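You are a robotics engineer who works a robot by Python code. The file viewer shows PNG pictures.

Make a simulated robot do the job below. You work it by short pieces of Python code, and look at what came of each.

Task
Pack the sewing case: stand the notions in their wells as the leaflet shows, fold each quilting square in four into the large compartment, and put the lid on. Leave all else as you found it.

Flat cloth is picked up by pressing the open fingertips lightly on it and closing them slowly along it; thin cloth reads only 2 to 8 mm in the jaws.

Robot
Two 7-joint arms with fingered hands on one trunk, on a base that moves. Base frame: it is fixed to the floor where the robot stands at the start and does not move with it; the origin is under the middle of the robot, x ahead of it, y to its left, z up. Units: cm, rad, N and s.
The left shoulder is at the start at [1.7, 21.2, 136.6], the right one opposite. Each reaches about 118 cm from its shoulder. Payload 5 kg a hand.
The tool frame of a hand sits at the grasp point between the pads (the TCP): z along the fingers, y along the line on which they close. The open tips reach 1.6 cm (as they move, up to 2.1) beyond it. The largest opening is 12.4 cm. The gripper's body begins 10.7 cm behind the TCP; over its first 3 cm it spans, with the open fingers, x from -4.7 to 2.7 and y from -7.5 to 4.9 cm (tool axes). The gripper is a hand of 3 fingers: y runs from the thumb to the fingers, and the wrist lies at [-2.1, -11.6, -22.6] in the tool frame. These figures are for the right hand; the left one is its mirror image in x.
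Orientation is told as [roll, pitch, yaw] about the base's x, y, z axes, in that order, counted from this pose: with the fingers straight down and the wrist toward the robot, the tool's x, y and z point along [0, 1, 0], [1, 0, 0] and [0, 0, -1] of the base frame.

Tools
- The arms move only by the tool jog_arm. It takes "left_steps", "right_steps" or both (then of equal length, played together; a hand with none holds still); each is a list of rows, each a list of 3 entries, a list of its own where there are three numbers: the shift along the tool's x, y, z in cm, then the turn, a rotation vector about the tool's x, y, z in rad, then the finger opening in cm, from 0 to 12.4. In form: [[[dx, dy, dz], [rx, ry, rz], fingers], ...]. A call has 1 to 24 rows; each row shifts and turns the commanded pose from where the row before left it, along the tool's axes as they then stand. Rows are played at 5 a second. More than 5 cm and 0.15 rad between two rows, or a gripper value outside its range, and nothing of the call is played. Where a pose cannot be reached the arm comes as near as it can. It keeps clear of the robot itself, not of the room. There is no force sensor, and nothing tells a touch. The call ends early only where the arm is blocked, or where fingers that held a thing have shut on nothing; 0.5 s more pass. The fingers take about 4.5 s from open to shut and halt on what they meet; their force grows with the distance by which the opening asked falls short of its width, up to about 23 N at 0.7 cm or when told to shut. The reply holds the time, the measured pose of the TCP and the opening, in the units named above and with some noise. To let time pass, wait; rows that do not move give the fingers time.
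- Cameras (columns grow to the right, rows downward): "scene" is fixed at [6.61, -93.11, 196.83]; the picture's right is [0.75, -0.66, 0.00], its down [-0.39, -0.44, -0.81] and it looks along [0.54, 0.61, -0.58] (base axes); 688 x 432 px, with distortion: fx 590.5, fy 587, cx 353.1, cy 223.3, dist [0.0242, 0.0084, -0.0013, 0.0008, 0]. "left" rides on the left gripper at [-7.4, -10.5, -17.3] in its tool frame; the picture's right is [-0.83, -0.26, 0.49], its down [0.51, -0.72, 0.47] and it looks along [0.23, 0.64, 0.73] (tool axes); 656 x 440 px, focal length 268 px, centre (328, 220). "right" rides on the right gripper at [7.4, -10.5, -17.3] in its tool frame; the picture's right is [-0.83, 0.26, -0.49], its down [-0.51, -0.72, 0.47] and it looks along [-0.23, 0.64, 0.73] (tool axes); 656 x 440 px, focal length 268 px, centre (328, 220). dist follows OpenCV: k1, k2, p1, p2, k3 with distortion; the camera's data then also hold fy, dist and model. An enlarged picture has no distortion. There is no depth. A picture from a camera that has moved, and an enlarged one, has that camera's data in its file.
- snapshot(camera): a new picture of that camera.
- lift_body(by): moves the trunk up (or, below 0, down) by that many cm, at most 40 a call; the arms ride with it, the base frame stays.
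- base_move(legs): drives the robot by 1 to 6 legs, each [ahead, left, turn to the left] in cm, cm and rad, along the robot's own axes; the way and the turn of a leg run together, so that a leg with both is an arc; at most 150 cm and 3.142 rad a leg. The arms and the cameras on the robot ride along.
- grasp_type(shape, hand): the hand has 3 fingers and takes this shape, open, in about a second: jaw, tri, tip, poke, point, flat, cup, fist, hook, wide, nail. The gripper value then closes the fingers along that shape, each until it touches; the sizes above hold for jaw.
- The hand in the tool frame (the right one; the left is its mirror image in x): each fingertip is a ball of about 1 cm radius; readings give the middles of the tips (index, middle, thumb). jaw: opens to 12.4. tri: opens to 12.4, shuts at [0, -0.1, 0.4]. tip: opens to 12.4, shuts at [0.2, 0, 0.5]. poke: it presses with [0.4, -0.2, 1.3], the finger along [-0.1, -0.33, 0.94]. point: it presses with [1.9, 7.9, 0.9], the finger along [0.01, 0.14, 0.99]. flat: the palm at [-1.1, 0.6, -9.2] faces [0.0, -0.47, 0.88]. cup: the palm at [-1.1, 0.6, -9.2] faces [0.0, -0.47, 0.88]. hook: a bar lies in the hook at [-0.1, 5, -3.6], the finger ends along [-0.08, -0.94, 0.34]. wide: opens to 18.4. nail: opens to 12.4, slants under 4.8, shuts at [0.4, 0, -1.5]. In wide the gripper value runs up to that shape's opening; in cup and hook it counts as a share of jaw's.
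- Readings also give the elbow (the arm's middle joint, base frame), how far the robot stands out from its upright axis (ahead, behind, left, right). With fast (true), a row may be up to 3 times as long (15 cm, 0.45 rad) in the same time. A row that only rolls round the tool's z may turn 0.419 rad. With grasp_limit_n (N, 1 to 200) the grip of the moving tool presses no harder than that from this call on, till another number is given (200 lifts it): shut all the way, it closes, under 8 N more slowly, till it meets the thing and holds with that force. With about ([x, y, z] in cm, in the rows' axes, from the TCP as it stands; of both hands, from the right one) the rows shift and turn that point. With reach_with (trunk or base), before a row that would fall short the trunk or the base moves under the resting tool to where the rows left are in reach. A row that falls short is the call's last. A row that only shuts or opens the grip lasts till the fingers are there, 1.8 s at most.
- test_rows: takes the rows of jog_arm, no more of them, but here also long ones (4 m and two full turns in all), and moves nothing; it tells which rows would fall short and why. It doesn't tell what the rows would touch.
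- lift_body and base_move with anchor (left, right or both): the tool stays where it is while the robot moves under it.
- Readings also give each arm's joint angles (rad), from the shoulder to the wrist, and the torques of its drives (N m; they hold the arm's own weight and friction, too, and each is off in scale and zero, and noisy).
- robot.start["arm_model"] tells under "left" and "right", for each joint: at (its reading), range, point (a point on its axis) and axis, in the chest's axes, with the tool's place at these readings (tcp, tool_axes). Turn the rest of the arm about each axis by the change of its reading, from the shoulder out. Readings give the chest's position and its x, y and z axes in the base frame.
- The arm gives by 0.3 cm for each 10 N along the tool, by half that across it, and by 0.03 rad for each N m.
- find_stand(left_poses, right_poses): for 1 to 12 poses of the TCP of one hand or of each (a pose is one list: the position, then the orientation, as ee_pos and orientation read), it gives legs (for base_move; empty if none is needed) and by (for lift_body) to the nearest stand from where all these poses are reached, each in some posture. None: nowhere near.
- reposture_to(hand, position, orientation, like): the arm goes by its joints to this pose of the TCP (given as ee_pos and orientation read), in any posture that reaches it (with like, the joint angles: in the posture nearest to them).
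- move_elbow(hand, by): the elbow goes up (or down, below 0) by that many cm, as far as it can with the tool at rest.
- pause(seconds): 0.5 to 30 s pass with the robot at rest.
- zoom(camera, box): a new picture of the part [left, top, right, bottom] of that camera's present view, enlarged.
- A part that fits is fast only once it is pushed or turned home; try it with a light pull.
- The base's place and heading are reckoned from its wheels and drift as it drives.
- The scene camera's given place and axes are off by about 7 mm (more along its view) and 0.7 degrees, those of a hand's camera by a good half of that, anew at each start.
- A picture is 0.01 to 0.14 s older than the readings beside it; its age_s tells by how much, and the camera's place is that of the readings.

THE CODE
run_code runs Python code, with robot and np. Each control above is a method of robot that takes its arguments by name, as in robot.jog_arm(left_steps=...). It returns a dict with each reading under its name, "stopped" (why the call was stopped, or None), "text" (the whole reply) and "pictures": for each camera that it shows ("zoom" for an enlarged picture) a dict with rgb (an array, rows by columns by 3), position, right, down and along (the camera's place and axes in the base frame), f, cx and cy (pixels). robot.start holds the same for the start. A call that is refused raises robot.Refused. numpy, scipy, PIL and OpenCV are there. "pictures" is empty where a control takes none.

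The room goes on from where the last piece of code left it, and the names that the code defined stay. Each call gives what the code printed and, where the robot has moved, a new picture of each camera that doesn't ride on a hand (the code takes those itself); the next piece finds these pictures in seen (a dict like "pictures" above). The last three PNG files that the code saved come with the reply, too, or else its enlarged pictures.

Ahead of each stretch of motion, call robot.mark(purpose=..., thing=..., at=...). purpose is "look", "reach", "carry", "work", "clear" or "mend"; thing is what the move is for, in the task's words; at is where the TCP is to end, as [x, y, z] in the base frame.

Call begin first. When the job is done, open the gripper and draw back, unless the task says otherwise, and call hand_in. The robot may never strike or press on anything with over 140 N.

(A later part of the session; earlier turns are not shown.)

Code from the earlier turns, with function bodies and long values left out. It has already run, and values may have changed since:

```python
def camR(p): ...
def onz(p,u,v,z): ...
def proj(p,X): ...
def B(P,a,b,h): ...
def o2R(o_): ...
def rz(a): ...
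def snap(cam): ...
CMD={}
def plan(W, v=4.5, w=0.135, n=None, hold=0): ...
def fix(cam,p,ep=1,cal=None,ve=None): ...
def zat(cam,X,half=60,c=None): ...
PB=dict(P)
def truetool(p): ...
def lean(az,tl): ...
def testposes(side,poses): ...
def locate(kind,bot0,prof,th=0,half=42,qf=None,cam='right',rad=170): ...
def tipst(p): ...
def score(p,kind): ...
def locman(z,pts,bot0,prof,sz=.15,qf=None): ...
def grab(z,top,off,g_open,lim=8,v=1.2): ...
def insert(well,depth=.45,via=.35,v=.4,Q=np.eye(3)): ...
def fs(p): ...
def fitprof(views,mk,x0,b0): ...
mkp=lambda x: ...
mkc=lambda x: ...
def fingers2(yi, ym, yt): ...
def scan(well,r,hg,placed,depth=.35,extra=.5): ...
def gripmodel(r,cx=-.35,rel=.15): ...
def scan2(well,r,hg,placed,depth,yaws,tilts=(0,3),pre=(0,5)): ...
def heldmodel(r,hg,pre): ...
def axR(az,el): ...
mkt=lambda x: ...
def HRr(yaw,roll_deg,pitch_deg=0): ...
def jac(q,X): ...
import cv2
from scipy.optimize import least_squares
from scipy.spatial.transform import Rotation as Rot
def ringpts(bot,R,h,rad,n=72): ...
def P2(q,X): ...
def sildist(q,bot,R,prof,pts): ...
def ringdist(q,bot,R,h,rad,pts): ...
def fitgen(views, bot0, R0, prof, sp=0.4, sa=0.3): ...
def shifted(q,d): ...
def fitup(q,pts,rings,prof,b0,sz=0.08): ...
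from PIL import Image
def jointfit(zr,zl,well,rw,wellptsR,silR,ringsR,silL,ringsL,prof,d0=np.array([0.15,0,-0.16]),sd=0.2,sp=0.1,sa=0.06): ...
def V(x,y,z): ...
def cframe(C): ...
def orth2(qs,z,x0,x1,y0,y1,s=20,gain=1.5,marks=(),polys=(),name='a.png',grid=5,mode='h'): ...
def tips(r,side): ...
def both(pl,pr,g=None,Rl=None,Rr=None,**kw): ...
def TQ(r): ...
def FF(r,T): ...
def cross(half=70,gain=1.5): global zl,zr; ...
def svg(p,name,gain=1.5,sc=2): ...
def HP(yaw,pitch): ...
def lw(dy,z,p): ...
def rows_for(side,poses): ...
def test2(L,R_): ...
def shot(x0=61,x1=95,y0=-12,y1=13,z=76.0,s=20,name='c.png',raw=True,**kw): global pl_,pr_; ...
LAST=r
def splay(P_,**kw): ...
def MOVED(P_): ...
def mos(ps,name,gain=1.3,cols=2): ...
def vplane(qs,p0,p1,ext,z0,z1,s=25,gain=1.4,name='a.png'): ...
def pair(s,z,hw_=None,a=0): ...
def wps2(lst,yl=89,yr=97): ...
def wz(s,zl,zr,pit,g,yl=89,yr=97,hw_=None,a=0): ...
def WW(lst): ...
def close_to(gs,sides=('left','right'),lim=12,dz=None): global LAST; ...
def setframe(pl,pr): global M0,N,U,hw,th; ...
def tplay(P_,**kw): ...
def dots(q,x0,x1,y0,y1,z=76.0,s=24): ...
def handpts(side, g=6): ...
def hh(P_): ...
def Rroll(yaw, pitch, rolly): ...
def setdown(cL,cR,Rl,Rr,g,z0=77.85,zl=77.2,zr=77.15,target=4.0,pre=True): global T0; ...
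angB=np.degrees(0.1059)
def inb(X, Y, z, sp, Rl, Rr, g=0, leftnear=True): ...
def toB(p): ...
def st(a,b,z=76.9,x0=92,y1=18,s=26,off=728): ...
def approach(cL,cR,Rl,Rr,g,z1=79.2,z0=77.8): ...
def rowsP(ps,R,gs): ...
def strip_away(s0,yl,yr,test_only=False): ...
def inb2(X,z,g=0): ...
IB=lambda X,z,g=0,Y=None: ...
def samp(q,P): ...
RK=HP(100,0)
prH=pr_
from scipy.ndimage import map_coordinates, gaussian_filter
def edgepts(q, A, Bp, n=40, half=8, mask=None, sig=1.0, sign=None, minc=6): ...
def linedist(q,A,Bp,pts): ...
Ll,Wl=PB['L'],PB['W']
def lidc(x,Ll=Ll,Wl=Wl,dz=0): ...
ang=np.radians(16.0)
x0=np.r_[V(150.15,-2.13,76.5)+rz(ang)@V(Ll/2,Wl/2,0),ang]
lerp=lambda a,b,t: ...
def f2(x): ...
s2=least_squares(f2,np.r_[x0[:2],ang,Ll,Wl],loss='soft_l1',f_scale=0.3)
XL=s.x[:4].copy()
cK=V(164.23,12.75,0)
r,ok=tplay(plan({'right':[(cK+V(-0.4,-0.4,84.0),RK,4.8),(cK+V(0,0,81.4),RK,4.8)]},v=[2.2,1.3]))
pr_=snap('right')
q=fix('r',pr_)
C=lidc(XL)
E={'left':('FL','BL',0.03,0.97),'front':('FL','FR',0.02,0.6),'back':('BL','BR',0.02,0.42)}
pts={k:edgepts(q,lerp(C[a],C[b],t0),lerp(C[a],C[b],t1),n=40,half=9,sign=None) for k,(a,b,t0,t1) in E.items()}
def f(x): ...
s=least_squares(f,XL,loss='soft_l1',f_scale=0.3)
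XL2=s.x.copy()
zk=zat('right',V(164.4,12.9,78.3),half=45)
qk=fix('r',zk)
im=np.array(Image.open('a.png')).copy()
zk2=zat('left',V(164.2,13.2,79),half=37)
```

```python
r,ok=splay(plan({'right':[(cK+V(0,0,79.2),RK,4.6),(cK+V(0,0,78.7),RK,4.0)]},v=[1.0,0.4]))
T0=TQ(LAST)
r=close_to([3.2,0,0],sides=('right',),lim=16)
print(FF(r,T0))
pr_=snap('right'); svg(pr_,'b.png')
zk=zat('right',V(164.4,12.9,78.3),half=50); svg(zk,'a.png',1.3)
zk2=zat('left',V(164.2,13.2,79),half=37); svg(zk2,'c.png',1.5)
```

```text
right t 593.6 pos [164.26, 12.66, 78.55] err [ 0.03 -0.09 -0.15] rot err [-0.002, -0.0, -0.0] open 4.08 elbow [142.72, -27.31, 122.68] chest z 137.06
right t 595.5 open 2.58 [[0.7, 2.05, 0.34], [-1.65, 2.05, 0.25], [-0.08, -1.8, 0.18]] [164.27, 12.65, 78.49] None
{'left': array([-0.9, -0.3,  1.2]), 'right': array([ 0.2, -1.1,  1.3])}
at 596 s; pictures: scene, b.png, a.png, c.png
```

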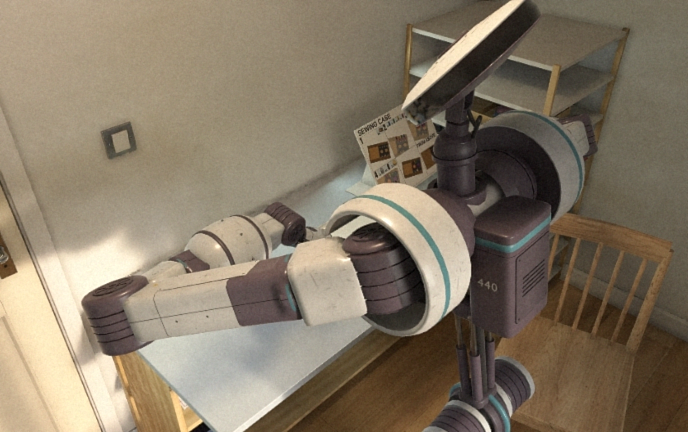

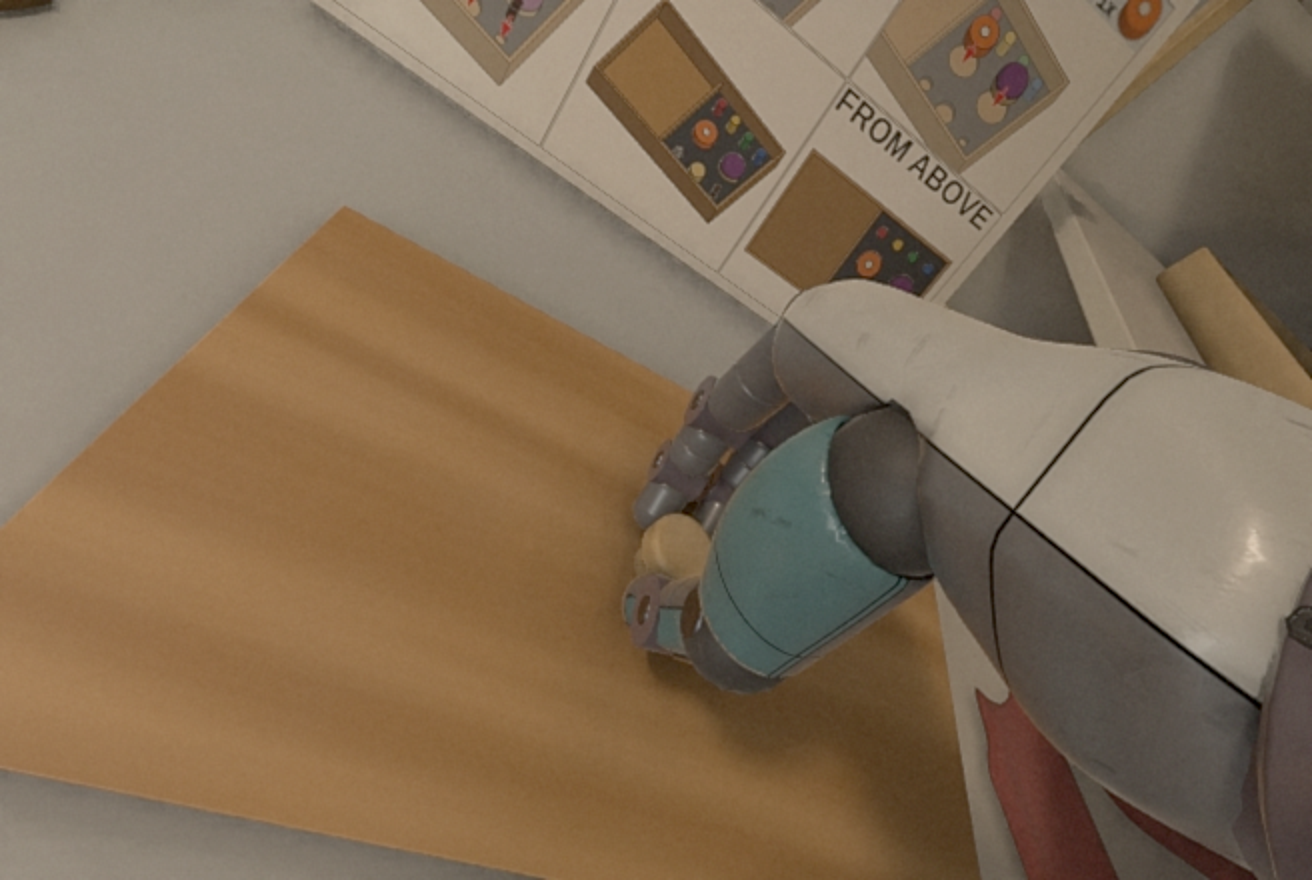

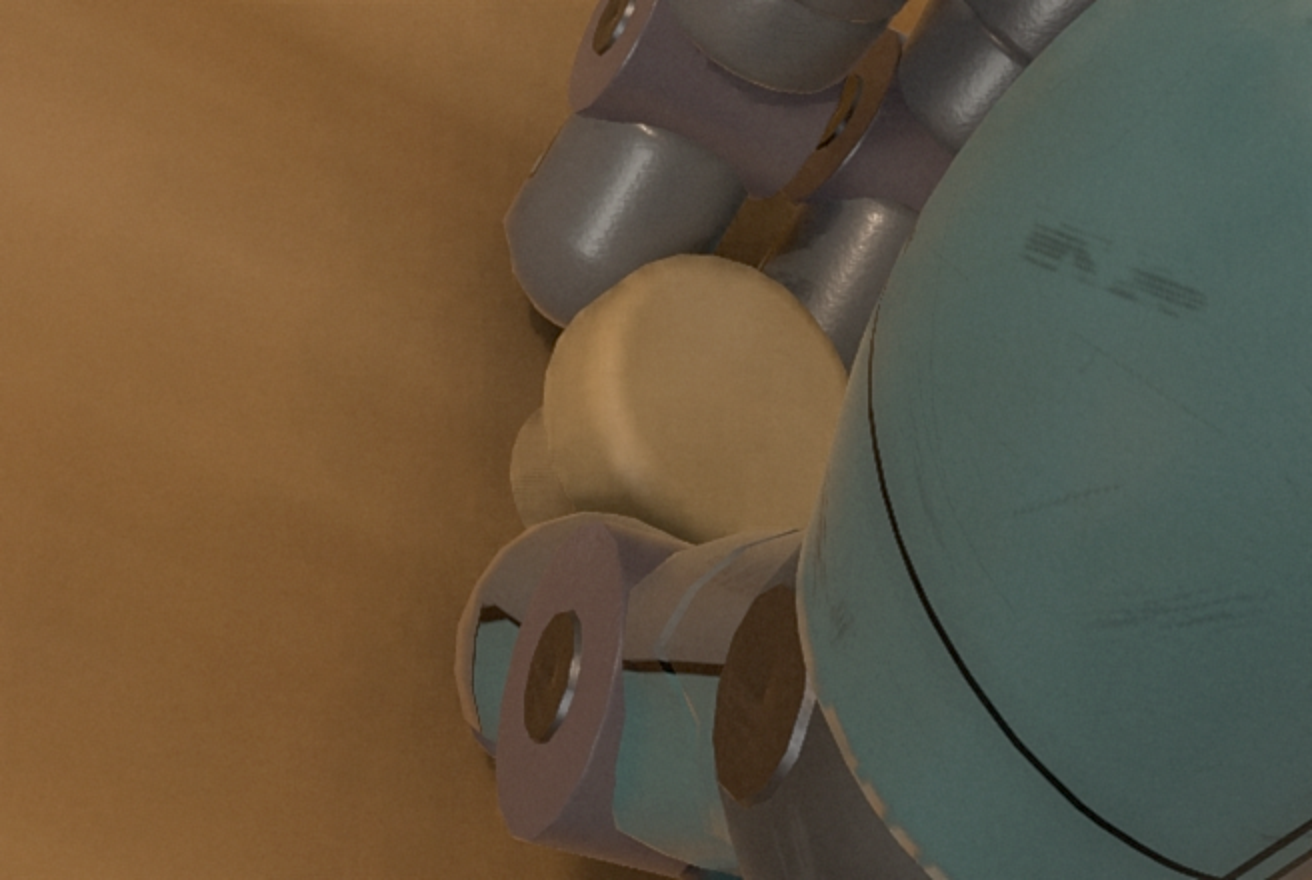

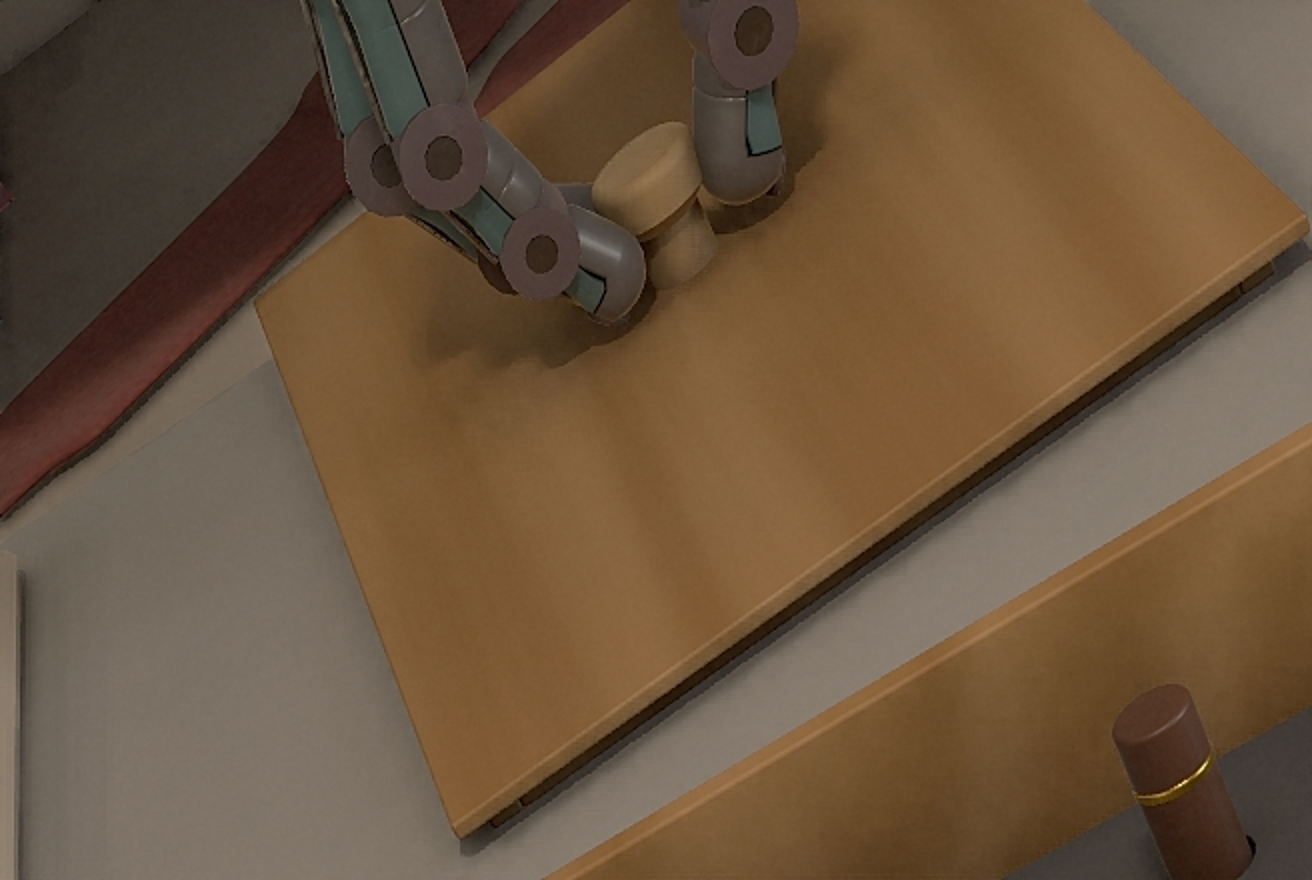

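```python
ctr=np.array(B(PB,PB['L']/2,PB['W']/2,0)); print(ctr)
robot.mark(purpose='carry',thing='lid',at=[round(ctr[0]-0.3,1),round(ctr[1]-0.1,1),83.4])
p0=CMD['right'][0].copy()
r,ok=tplay(plan({'right':[(p0+V(0,0,1.5),RK,0),(p0+V(-3,-0.6,3.5),HP(99.3,0),0),(p0+V(-7,-1.5,6.5),HP(98.5,0),0)]},v=[0.6,1.3,1.7]))
print(FF(r,T0),r['right_fingertips'])
pr_=snap('right'); svg(pr_,'b.png'); q=fix('r',pr_)
zk2=zat('left',V(155,11,83),half=55); svg(zk2,'c.png',1.5)
tcp=np.array(r['right_ee_pos']); x0=np.r_[tcp+V(0.27,0.1,-1.72),np.radians(14.4),0,0]
def fitlid(q,x0,E,half=9,Wl_=20.85):
    for it in range(2):
        C=lidc(x0,Ll,Wl_)
        pts={k:edgepts(q,lerp(C[a],C[b],t0),lerp(C[a],C[b],t1),n=40,half=half if it==0 else 4) for k,(a,b,t0,t1) in E.items()}
        def f(x):
            C=lidc(x,Ll,Wl_); return np.concatenate([linedist(q,C[E[k][0]],C[E[k][1]],pts[k]) for k in pts if len(pts[k])])
        s=least_squares(f,x0,loss='soft_l1',f_scale=0.3,x_scale=[1,1,1,.05,.05,.05]); x0=s.x
    print({k:len(v) for k,v in pts.items()},s.x[:3].round(2),np.degrees(s.x[3:]).round(2),'res',np.abs(s.fun).mean().round(2))
    return s.x,pts
EL={'left':('FL','BL',0.25,0.98),'front':('FL','FR',0.1,0.6),'back':('BL','BR',0.02,0.42),'right':('FR','BR',0.15,0.55)}
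xl,pts=fitlid(q,x0,EL)
im=np.array(Image.open('b.png')).copy()
for v in pts.values():
    for p in v: cv2.circle(im,(int(p[0]*2),int(p[1]*2)),2,(0,255,255),-1)
Image.fromarray(im).save('b.png')
```

```text
[113.48   5.54  75.7 ]
right t 598.0 pos [157.3, 11.16, 85.01] err [ 0.07 -0.09 -0.19] rot err [0.002, 0.0, 0.007] open 2.48 elbow [146.1, -33.2, 132.82] chest z 137.05
{'left': array([-0.5, -0.4,  0.7]), 'right': array([-1. , -2.4,  0. ])} [[0.93, 1.9, 0.44], [-1.48, 2.0, 0.36], [0.1, -1.84, 0.2]]
{'left': 40, 'front': 7, 'back': 8, 'right': 20} [145.7    8.97  83.4 ] [  8.23   7.78 -49.43] res 0.75
at 598 s; pictures: scene, c.png, b.png
```

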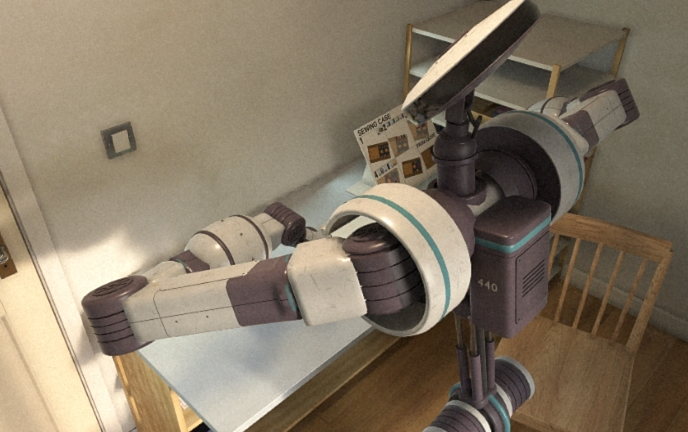

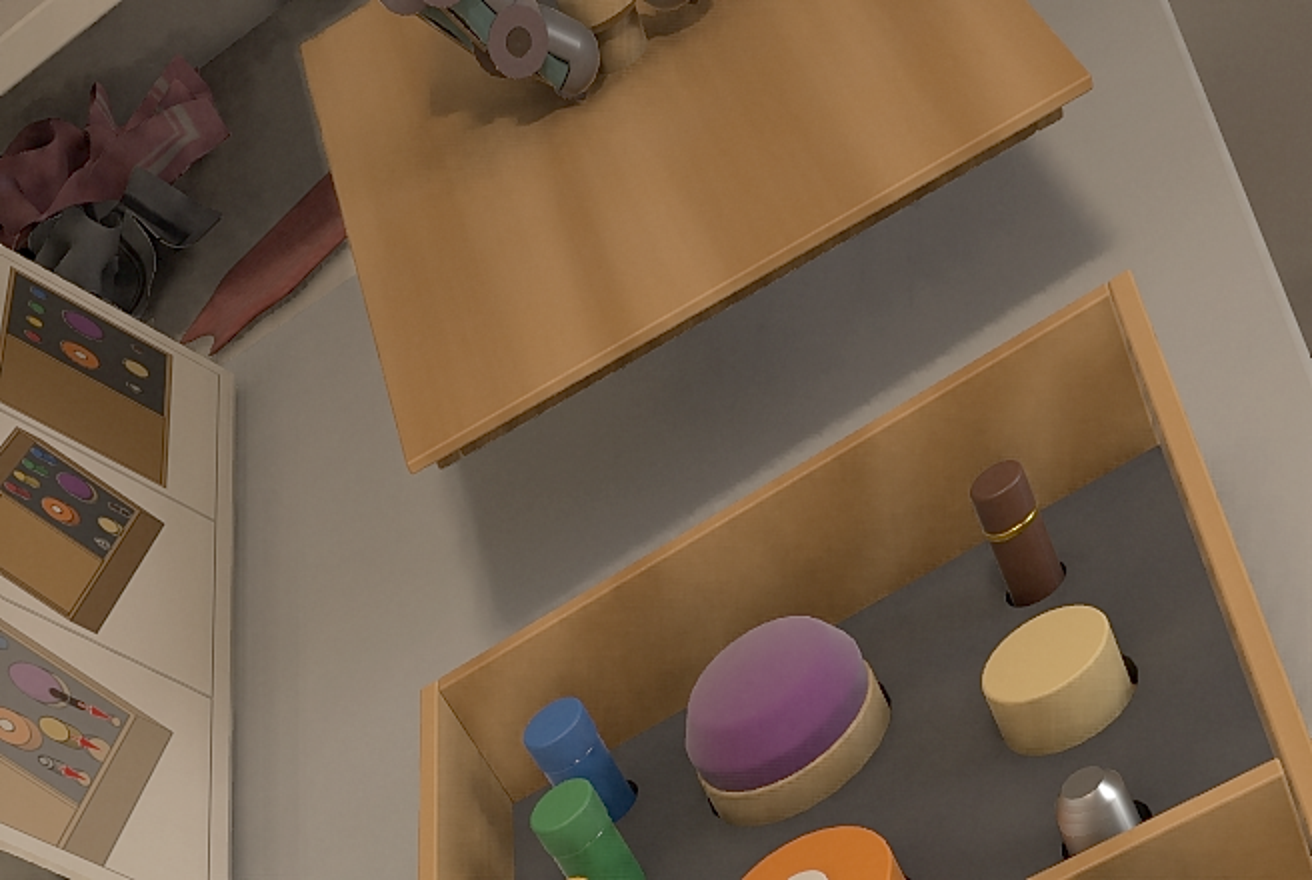

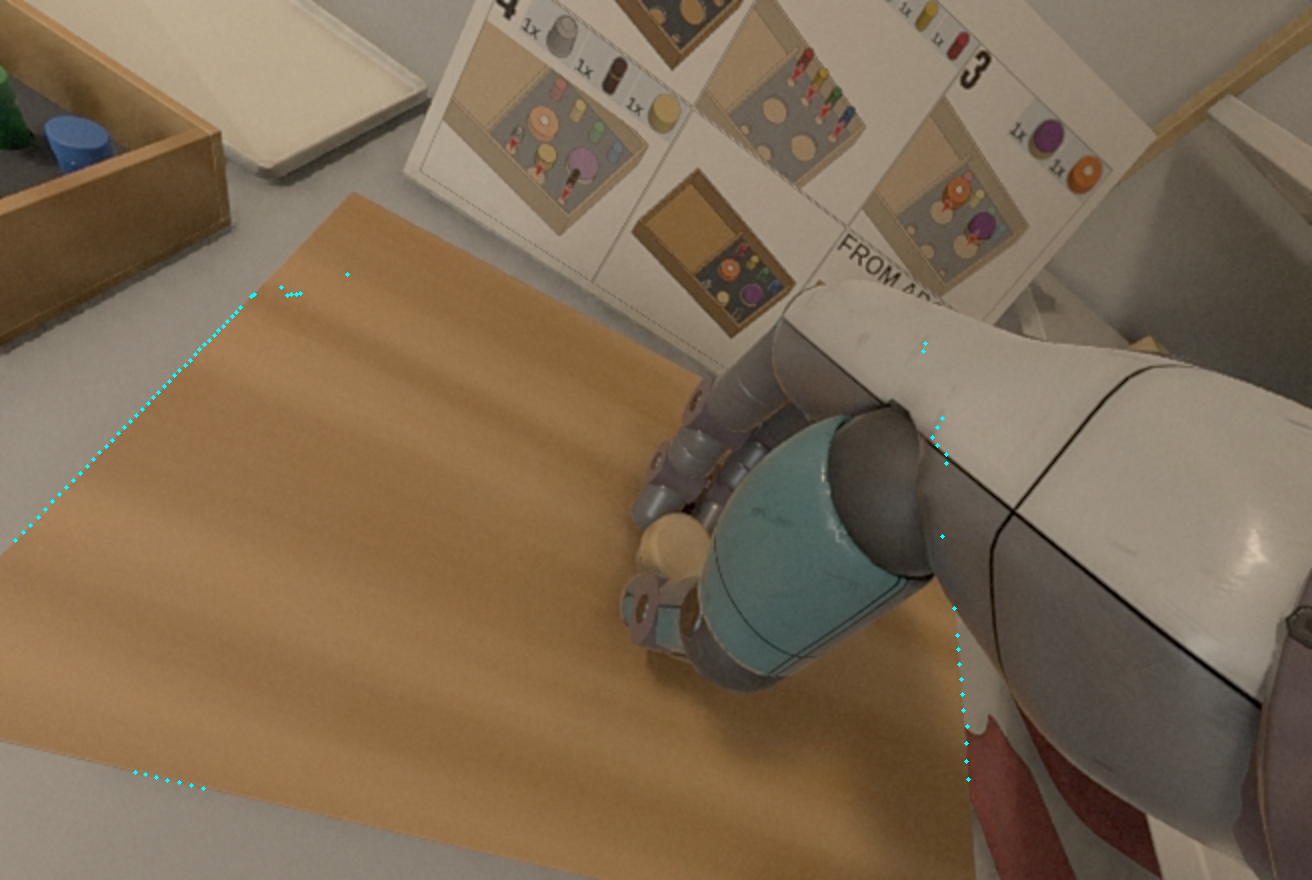

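```python
man={'left':np.array([(0,553),(355,192)])/2,'back':np.array([(355,192),(700,380)])/2,'front':np.array([(0,742),(560,878)])/2,'right':np.array([(955,608),(975,878)])/2}
def fitman(q,x0,man,Wl_=20.85):
    def f(x):
        C=lidc(x,Ll,Wl_); return np.concatenate([linedist(q,C[EL[k][0]],C[EL[k][1]],man[k]) for k in man])
    s=least_squares(f,x0,x_scale=[1,1,1,.05,.05,.05]); print(s.x[:3].round(2),np.degrees(s.x[3:]).round(2),s.fun.round(1)); return s.x
x1=fitman(q,x0,man)
xl,pts=fitlid(q,x1,EL,half=4)
C=lidc(xl); print({k:v.round(2) for k,v in C.items()}, xl[:3]-tcp)
q2=fix('l',zk2); print({k:(proj(q2,v)[0]*2).round(0) for k,v in C.items()})
```

```text
[157.64  11.56  83.34] [12.98  6.18 -1.8 ] [ 0.1 -0.1  0.  -0.3 -0.2  0.3 -0.4  0.2]
{'left': 40, 'front': 30, 'back': 40, 'right': 38} [157.62  11.73  83.38] [13.53  6.15 -1.84] res 0.21
{'FL': array([142.62,  -2.58,  81.68]), 'FR': array([177.55,   5.83,  82.83]), 'BR': array([172.61,  26.04,  85.07]), 'BL': array([137.69,  17.63,  83.92])} [ 0.32  0.57 -1.63]
{'FL': array([1102.,   44.]), 'FR': array([ 816., -305.]), 'BR': array([313.,   4.]), 'BL': array([414., 426.])}
at 598 s; pictures: none, as the robot has not moved
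```

```python
def lidR(x): return Rot.from_euler('xyz',[x[4],x[5],x[3]]).as_matrix()
Rm=o2R(LAST['right_orientation']); pm=np.array(LAST['right_ee_pos'])
RelR=Rm.T@lidR(xl); Relp=Rm.T@(xl[:3]-pm); print(Relp)
def handfor(c,yaw_deg,RelR=None,Relp=None):
    RelR=globals()['RelR'] if RelR is None else RelR; Relp=globals()['Relp'] if Relp is None else Relp
    Rh=rz(np.radians(yaw_deg))@RelR.T; return np.array(c)-Rh@Relp,Rh
errR=pm-CMD['right'][0]; print(errR)
wp=[]
for c,y_ in [(V(152,10.4,85.2),12.3),(V(135,7.6,85.2),9.0),(V(ctr[0]-0.15,ctr[1],84.0),angB)]:
    p,R=handfor(c,y_); wp.append((p,R,0))
P_=plan({'right':wp},v=[1.8,2.8,2.4],w=0.05); print(len(P_['right'][0]),hh(P_)[-3:],wp[-1][0])
r,ok=tplay(P_)
pr_=snap('right'); pl_=snap('left'); svg(pr_,'a.png'); svg(pl_,'b.png')
zL=zat('left',np.array(B(PB,9,10,6)),half=85); svg(zL,'c.png',1.4)
```

```text
[-0.4   0.51  1.64]
[ 0.07 -0.09 -0.19]
20 [22.1, 19.9, 18.9] [112.97   5.2   85.69]
right t 602.4 pos [113.03, 5.17, 85.7] err [ 0.06 -0.03  0.01] rot err [-0.0, 0.001, 0.004] open 2.02 elbow [145.11, -31.39, 128.21] chest z 137.06
at 602 s; pictures: scene, a.png, b.png, c.png
```

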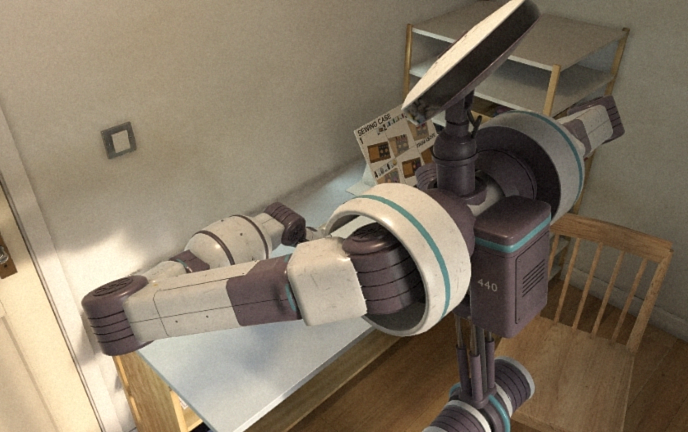

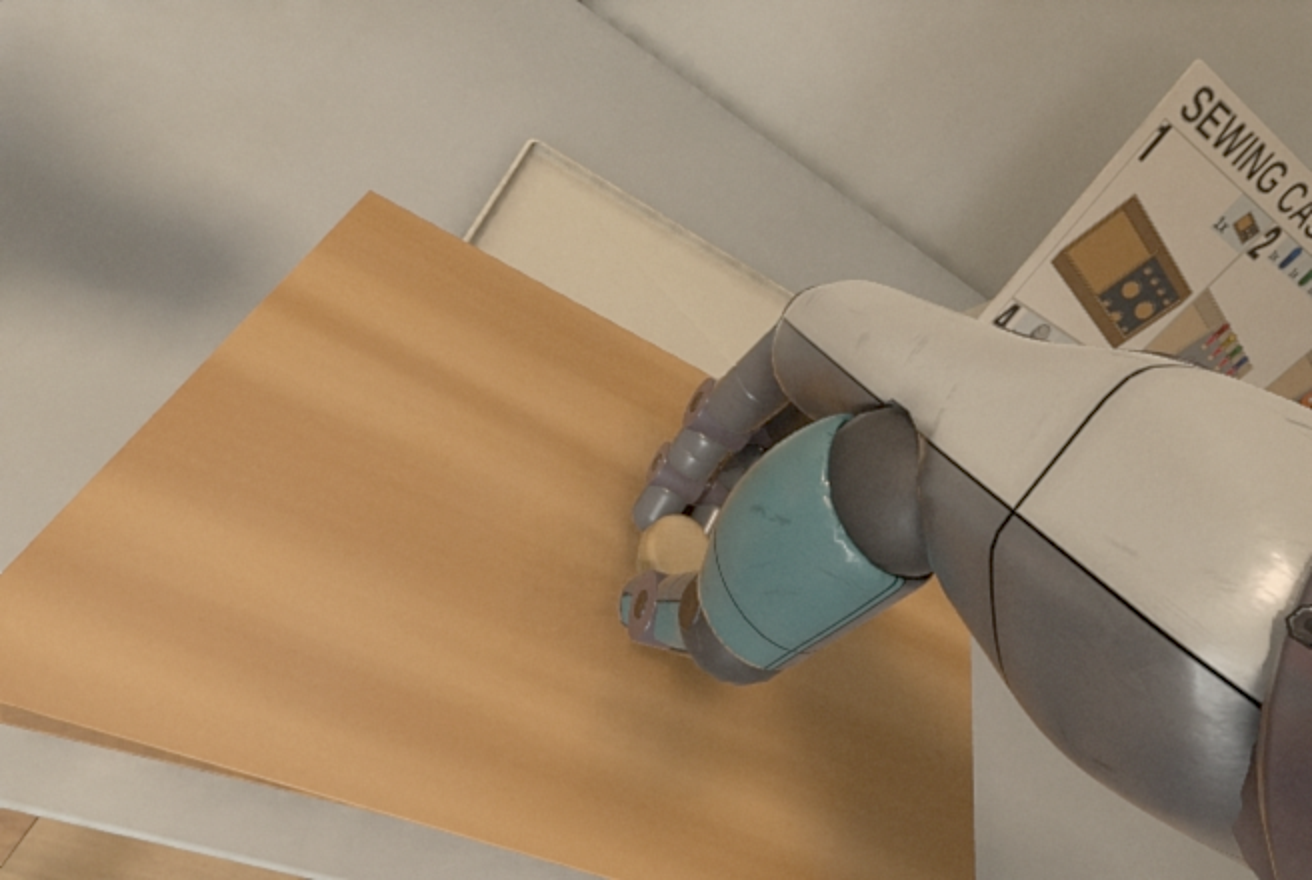

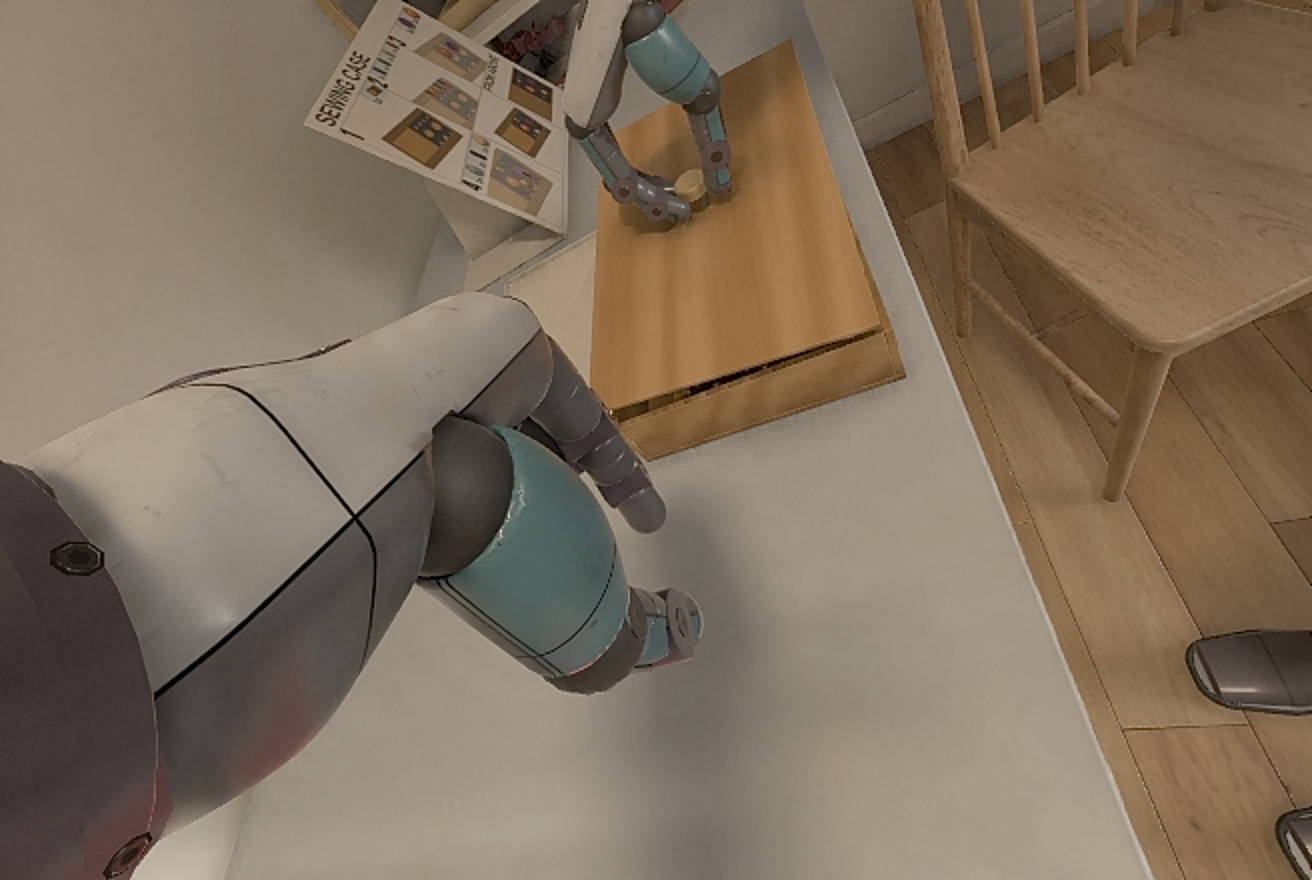

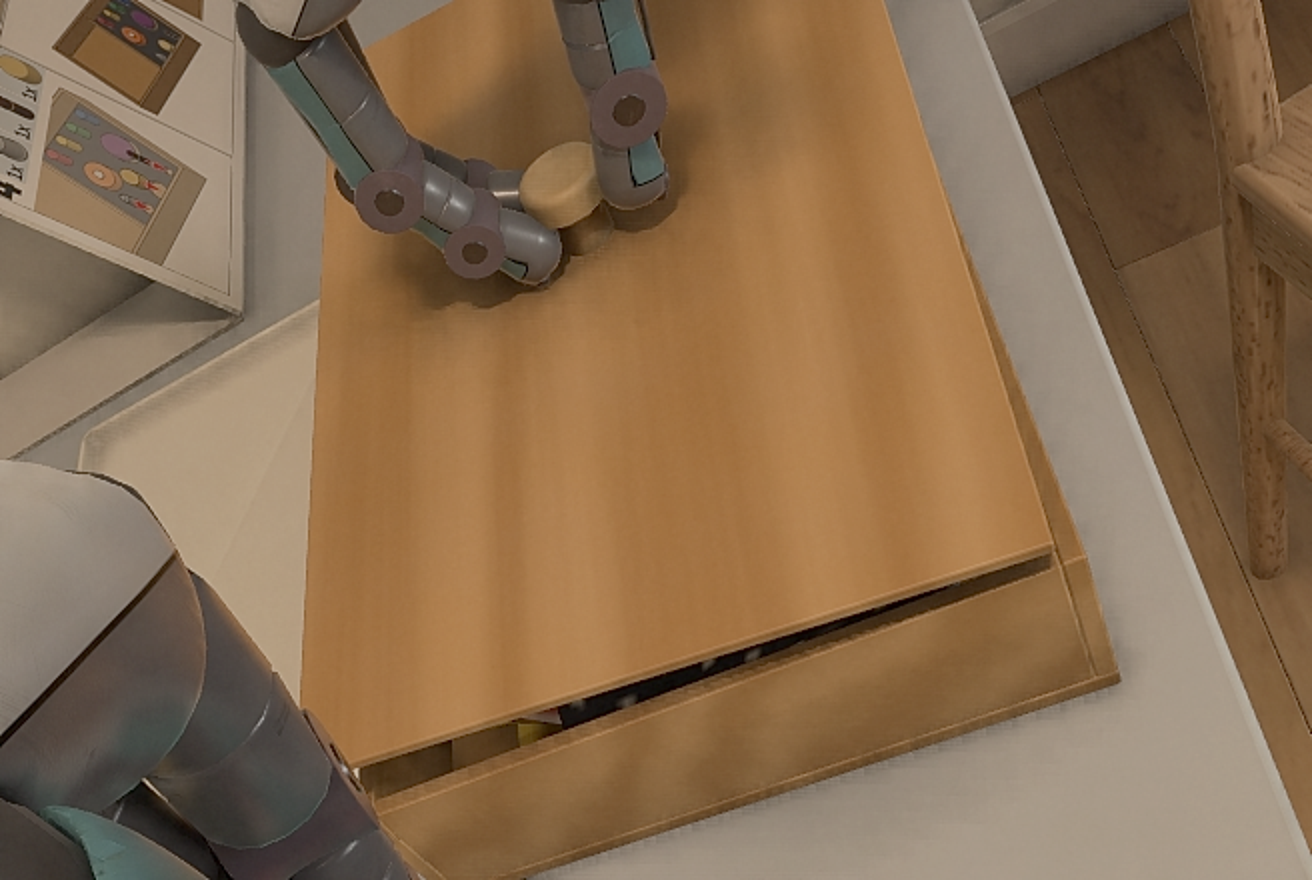

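```python
q=fix('r',pr_)
man={'left':np.array([(0,574),(371,190)])/2,'back':np.array([(371,190),(712,378)])/2,'front':np.array([(0,702),(610,878)])/2,'right':np.array([(970,637),(975,878)])/2}
x0=np.r_[ctr[0],ctr[1],84,np.radians(angB),0,0]
x1=fitman(q,x0,man)
xl,pts=fitlid(q,x1,EL,half=3)
C=lidc(xl); print({k:np.round(toB(v),2).tolist() for k,v in C.items()})
ql=fix('l',pl_); qz=fix('l',zL)
print('left cam pred',{k:(proj(ql,v)[0]*2).round(0).tolist() for k,v in C.items()},'obs FL(881,325) FR(790,40)')
print('zoom pred',{k:(proj(qz,v)[0]*2).round(0).tolist() for k,v in C.items()},'obs FL (1052,545)')
for nm,a in {'rimFL':(0,0,PB['H']),'botFL':(0,0,0),'rimBL':(0,PB['W'],PB['H'])}.items(): print(nm,(proj(qz,B(PB,*a))[0]*2).round(0))
print('obs rimFL (1086,560) botFL (1119,682)')
print(LAST['right_fingertips'])
```

```text
[113.41   5.58  83.9 ] [ 4.3   2.56 -1.56] [-0.1  0.1 -0.   0.1  0.1 -0.1  0.2 -0.1]
{'left': 40, 'front': 32, 'back': 40, 'right': 36} [113.4    5.55  83.93] [ 4.32  2.84 -1.61] res 0.15
{'FL': [-0.4, 0.6, 82.9], 'FR': [35.5, -0.5, 83.9], 'BR': [36.2, 20.4, 85.0], 'BL': [0.2, 21.5, 84.0]}
left cam pred {'FL': [880.0, 313.0], 'FR': [794.0, 32.0], 'BR': [604.0, 133.0], 'BL': [586.0, 405.0]} obs FL(881,325) FR(790,40)
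zoom pred {'FL': [1052.0, 516.0], 'FR': [830.0, -211.0], 'BR': [337.0, 49.0], 'BL': [291.0, 752.0]} obs FL (1052,545)
rimFL [1086.  539.]
botFL [1119.  669.]
rimBL [357. 798.]
obs rimFL (1086,560) botFL (1119,682)
[[0.93, 1.9, 0.44], [-1.51, 1.81, 0.31], [0.12, -1.92, 0.31]]
at 602 s; pictures: none, as the robot has not moved
```

```python
def setrel(xl):
    global RelR,Relp
    Rm=o2R(LAST['right_orientation']); pm=np.array(LAST['right_ee_pos'])
    # relative to the commanded pose, so that steady tracking error cancels
    Rc=CMD['right'][1]; pc=CMD['right'][0]
    RelR=Rc.T@lidR(xl); Relp=Rc.T@(xl[:3]-pc)
setrel(xl)
p,R=handfor(V(ctr[0]-0.12,ctr[1],83.3),angB)
r,ok=splay(plan({'right':[(p,R,0)]},v=0.4,w=0.02))
print(r['right_fingertips'])
pr_=snap('right'); q=fix('r',pr_); svg(pr_,'a.png')
xl,pts=fitlid(q,np.r_[ctr[0]-0.12,ctr[1],83.3,np.radians(angB),0,0],EL,half=6)
print({k:np.round(toB(v),2).tolist() for k,v in lidc(xl).items()})
zL=zat('left',np.array(B(PB,10,9,6)),half=115); svg(zL,'b.png',1.4)
zF=zat('left',np.array(B(PB,1.5,2,4.5)),half=37); svg(zF,'c.png',1.4)
```

```text
right t 603.7 pos [113.08, 5.27, 85.03] err [ 0.1  -0.01 -0.05] rot err [0.003, 0.005, 0.003] open 2.02 elbow [145.0, -31.1, 127.8] chest z 137.06
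[[0.93, 1.9, 0.44], [-1.51, 1.81, 0.31], [0.12, -1.92, 0.31]]
{'left': 40, 'front': 32, 'back': 40, 'right': 37} [113.39   5.6   83.21] [6.07 0.16 0.07] res 0.15
{'FL': [-0.1, 0.1, 83.2], 'FR': [35.9, 0.1, 83.2], 'BR': [35.9, 21.0, 83.2], 'BL': [-0.1, 21.0, 83.3]}
at 604 s; pictures: scene, a.png, b.png, c.png
```

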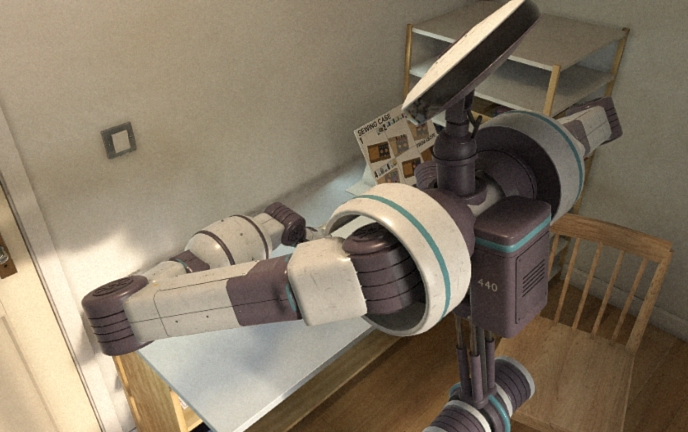

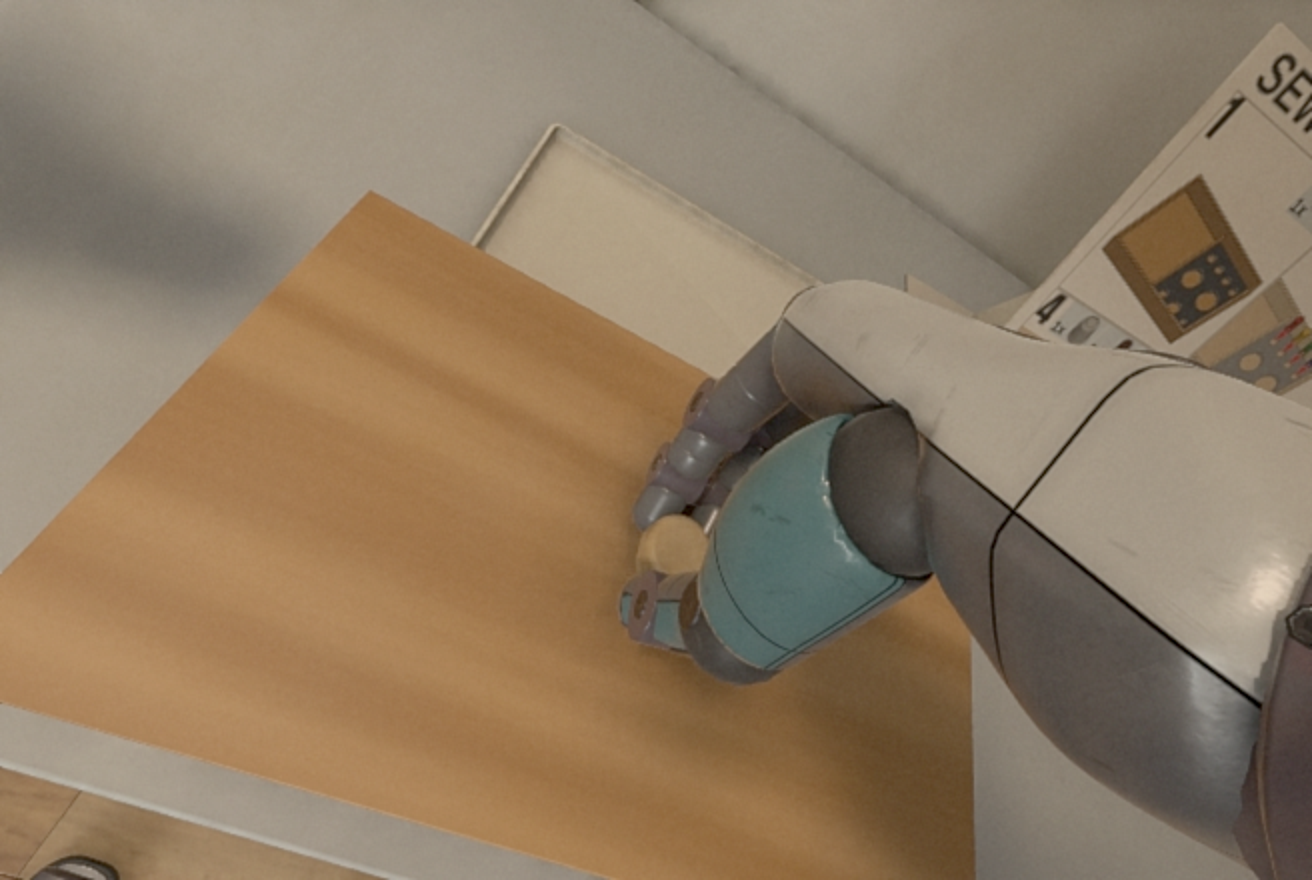

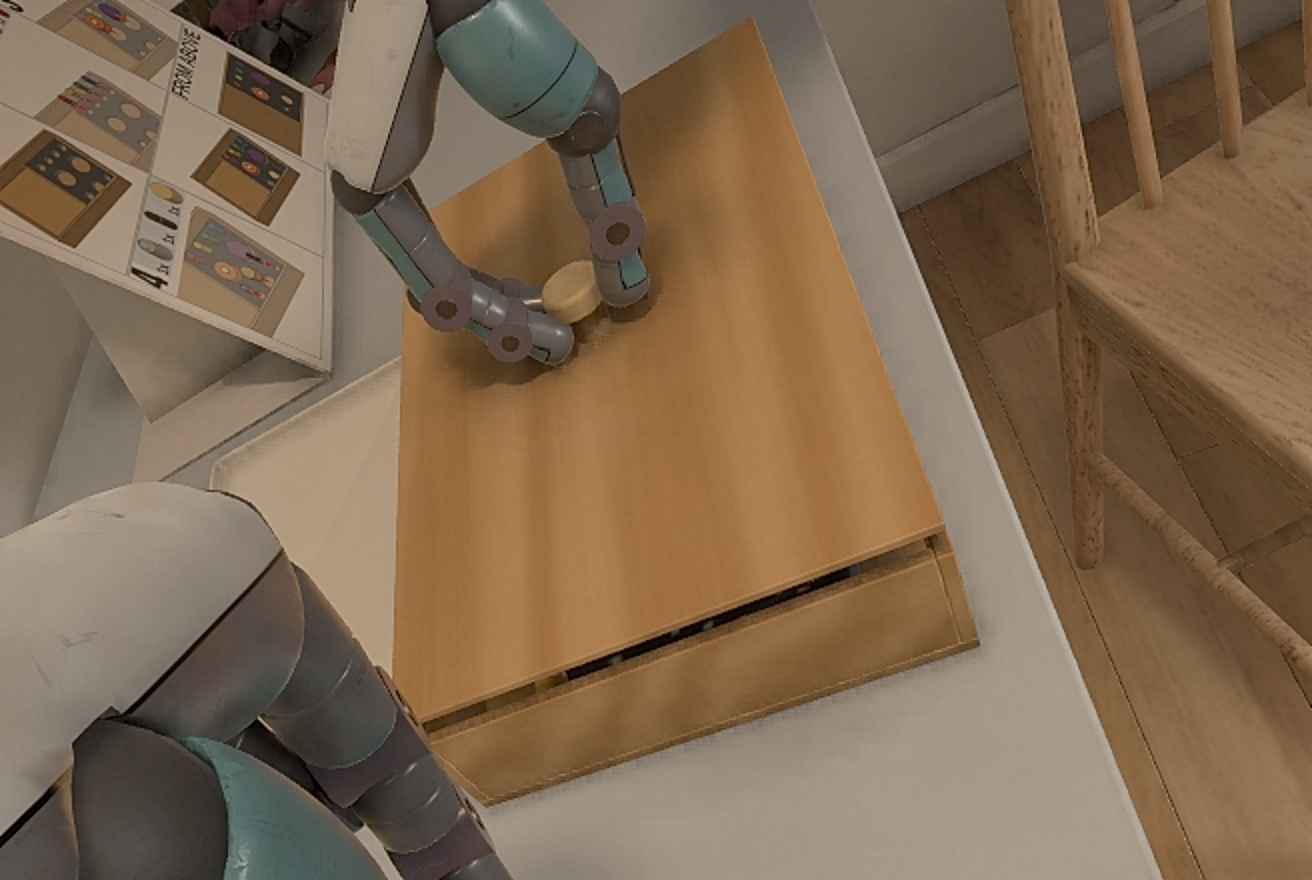

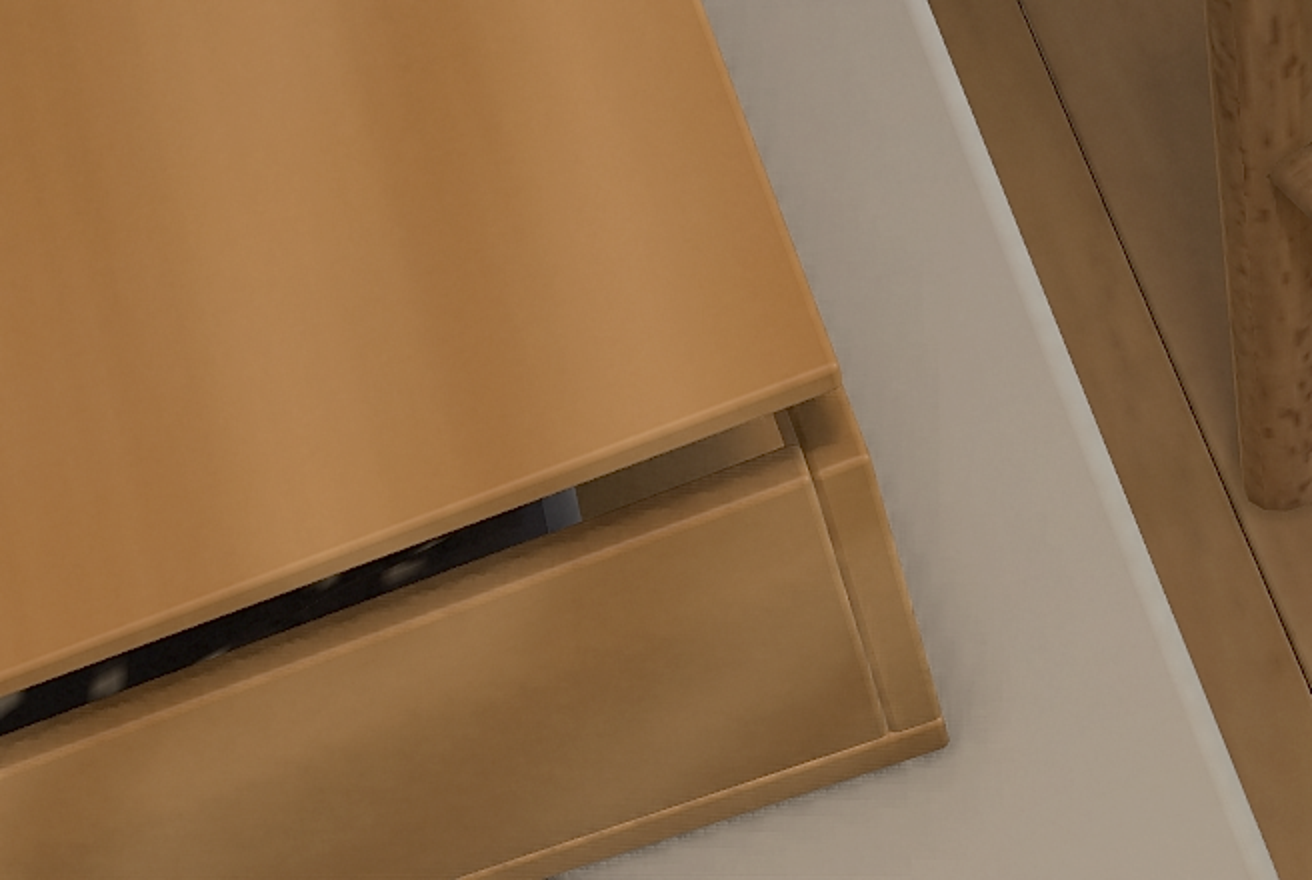

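```python
import inspect
print(CMD)
print(xl)
pr=snap('right'); pl=snap('left'); ps=snap('scene')
svg(pr,'r.png',1.0); svg(pl,'l.png',1.0); svg(ps,'s.png',1.0)
```

```text
{'left': [array([80.,  3., 92.]), array([[-0.37,  0.93, -0.  ],
       [ 0.93,  0.37,  0.  ],
       [ 0.  , -0.  , -1.  ]]), 3.0], 'right': [array([112.98,   5.28,  85.08]), array([[-1.  , -0.06, -0.04],
       [-0.05,  0.99, -0.16],
       [ 0.05, -0.16, -0.99]]), 0.0]}
[113.39   5.6   83.21   0.11   0.     0.  ]
at 604 s; pictures: r.png, l.png, s.png
```

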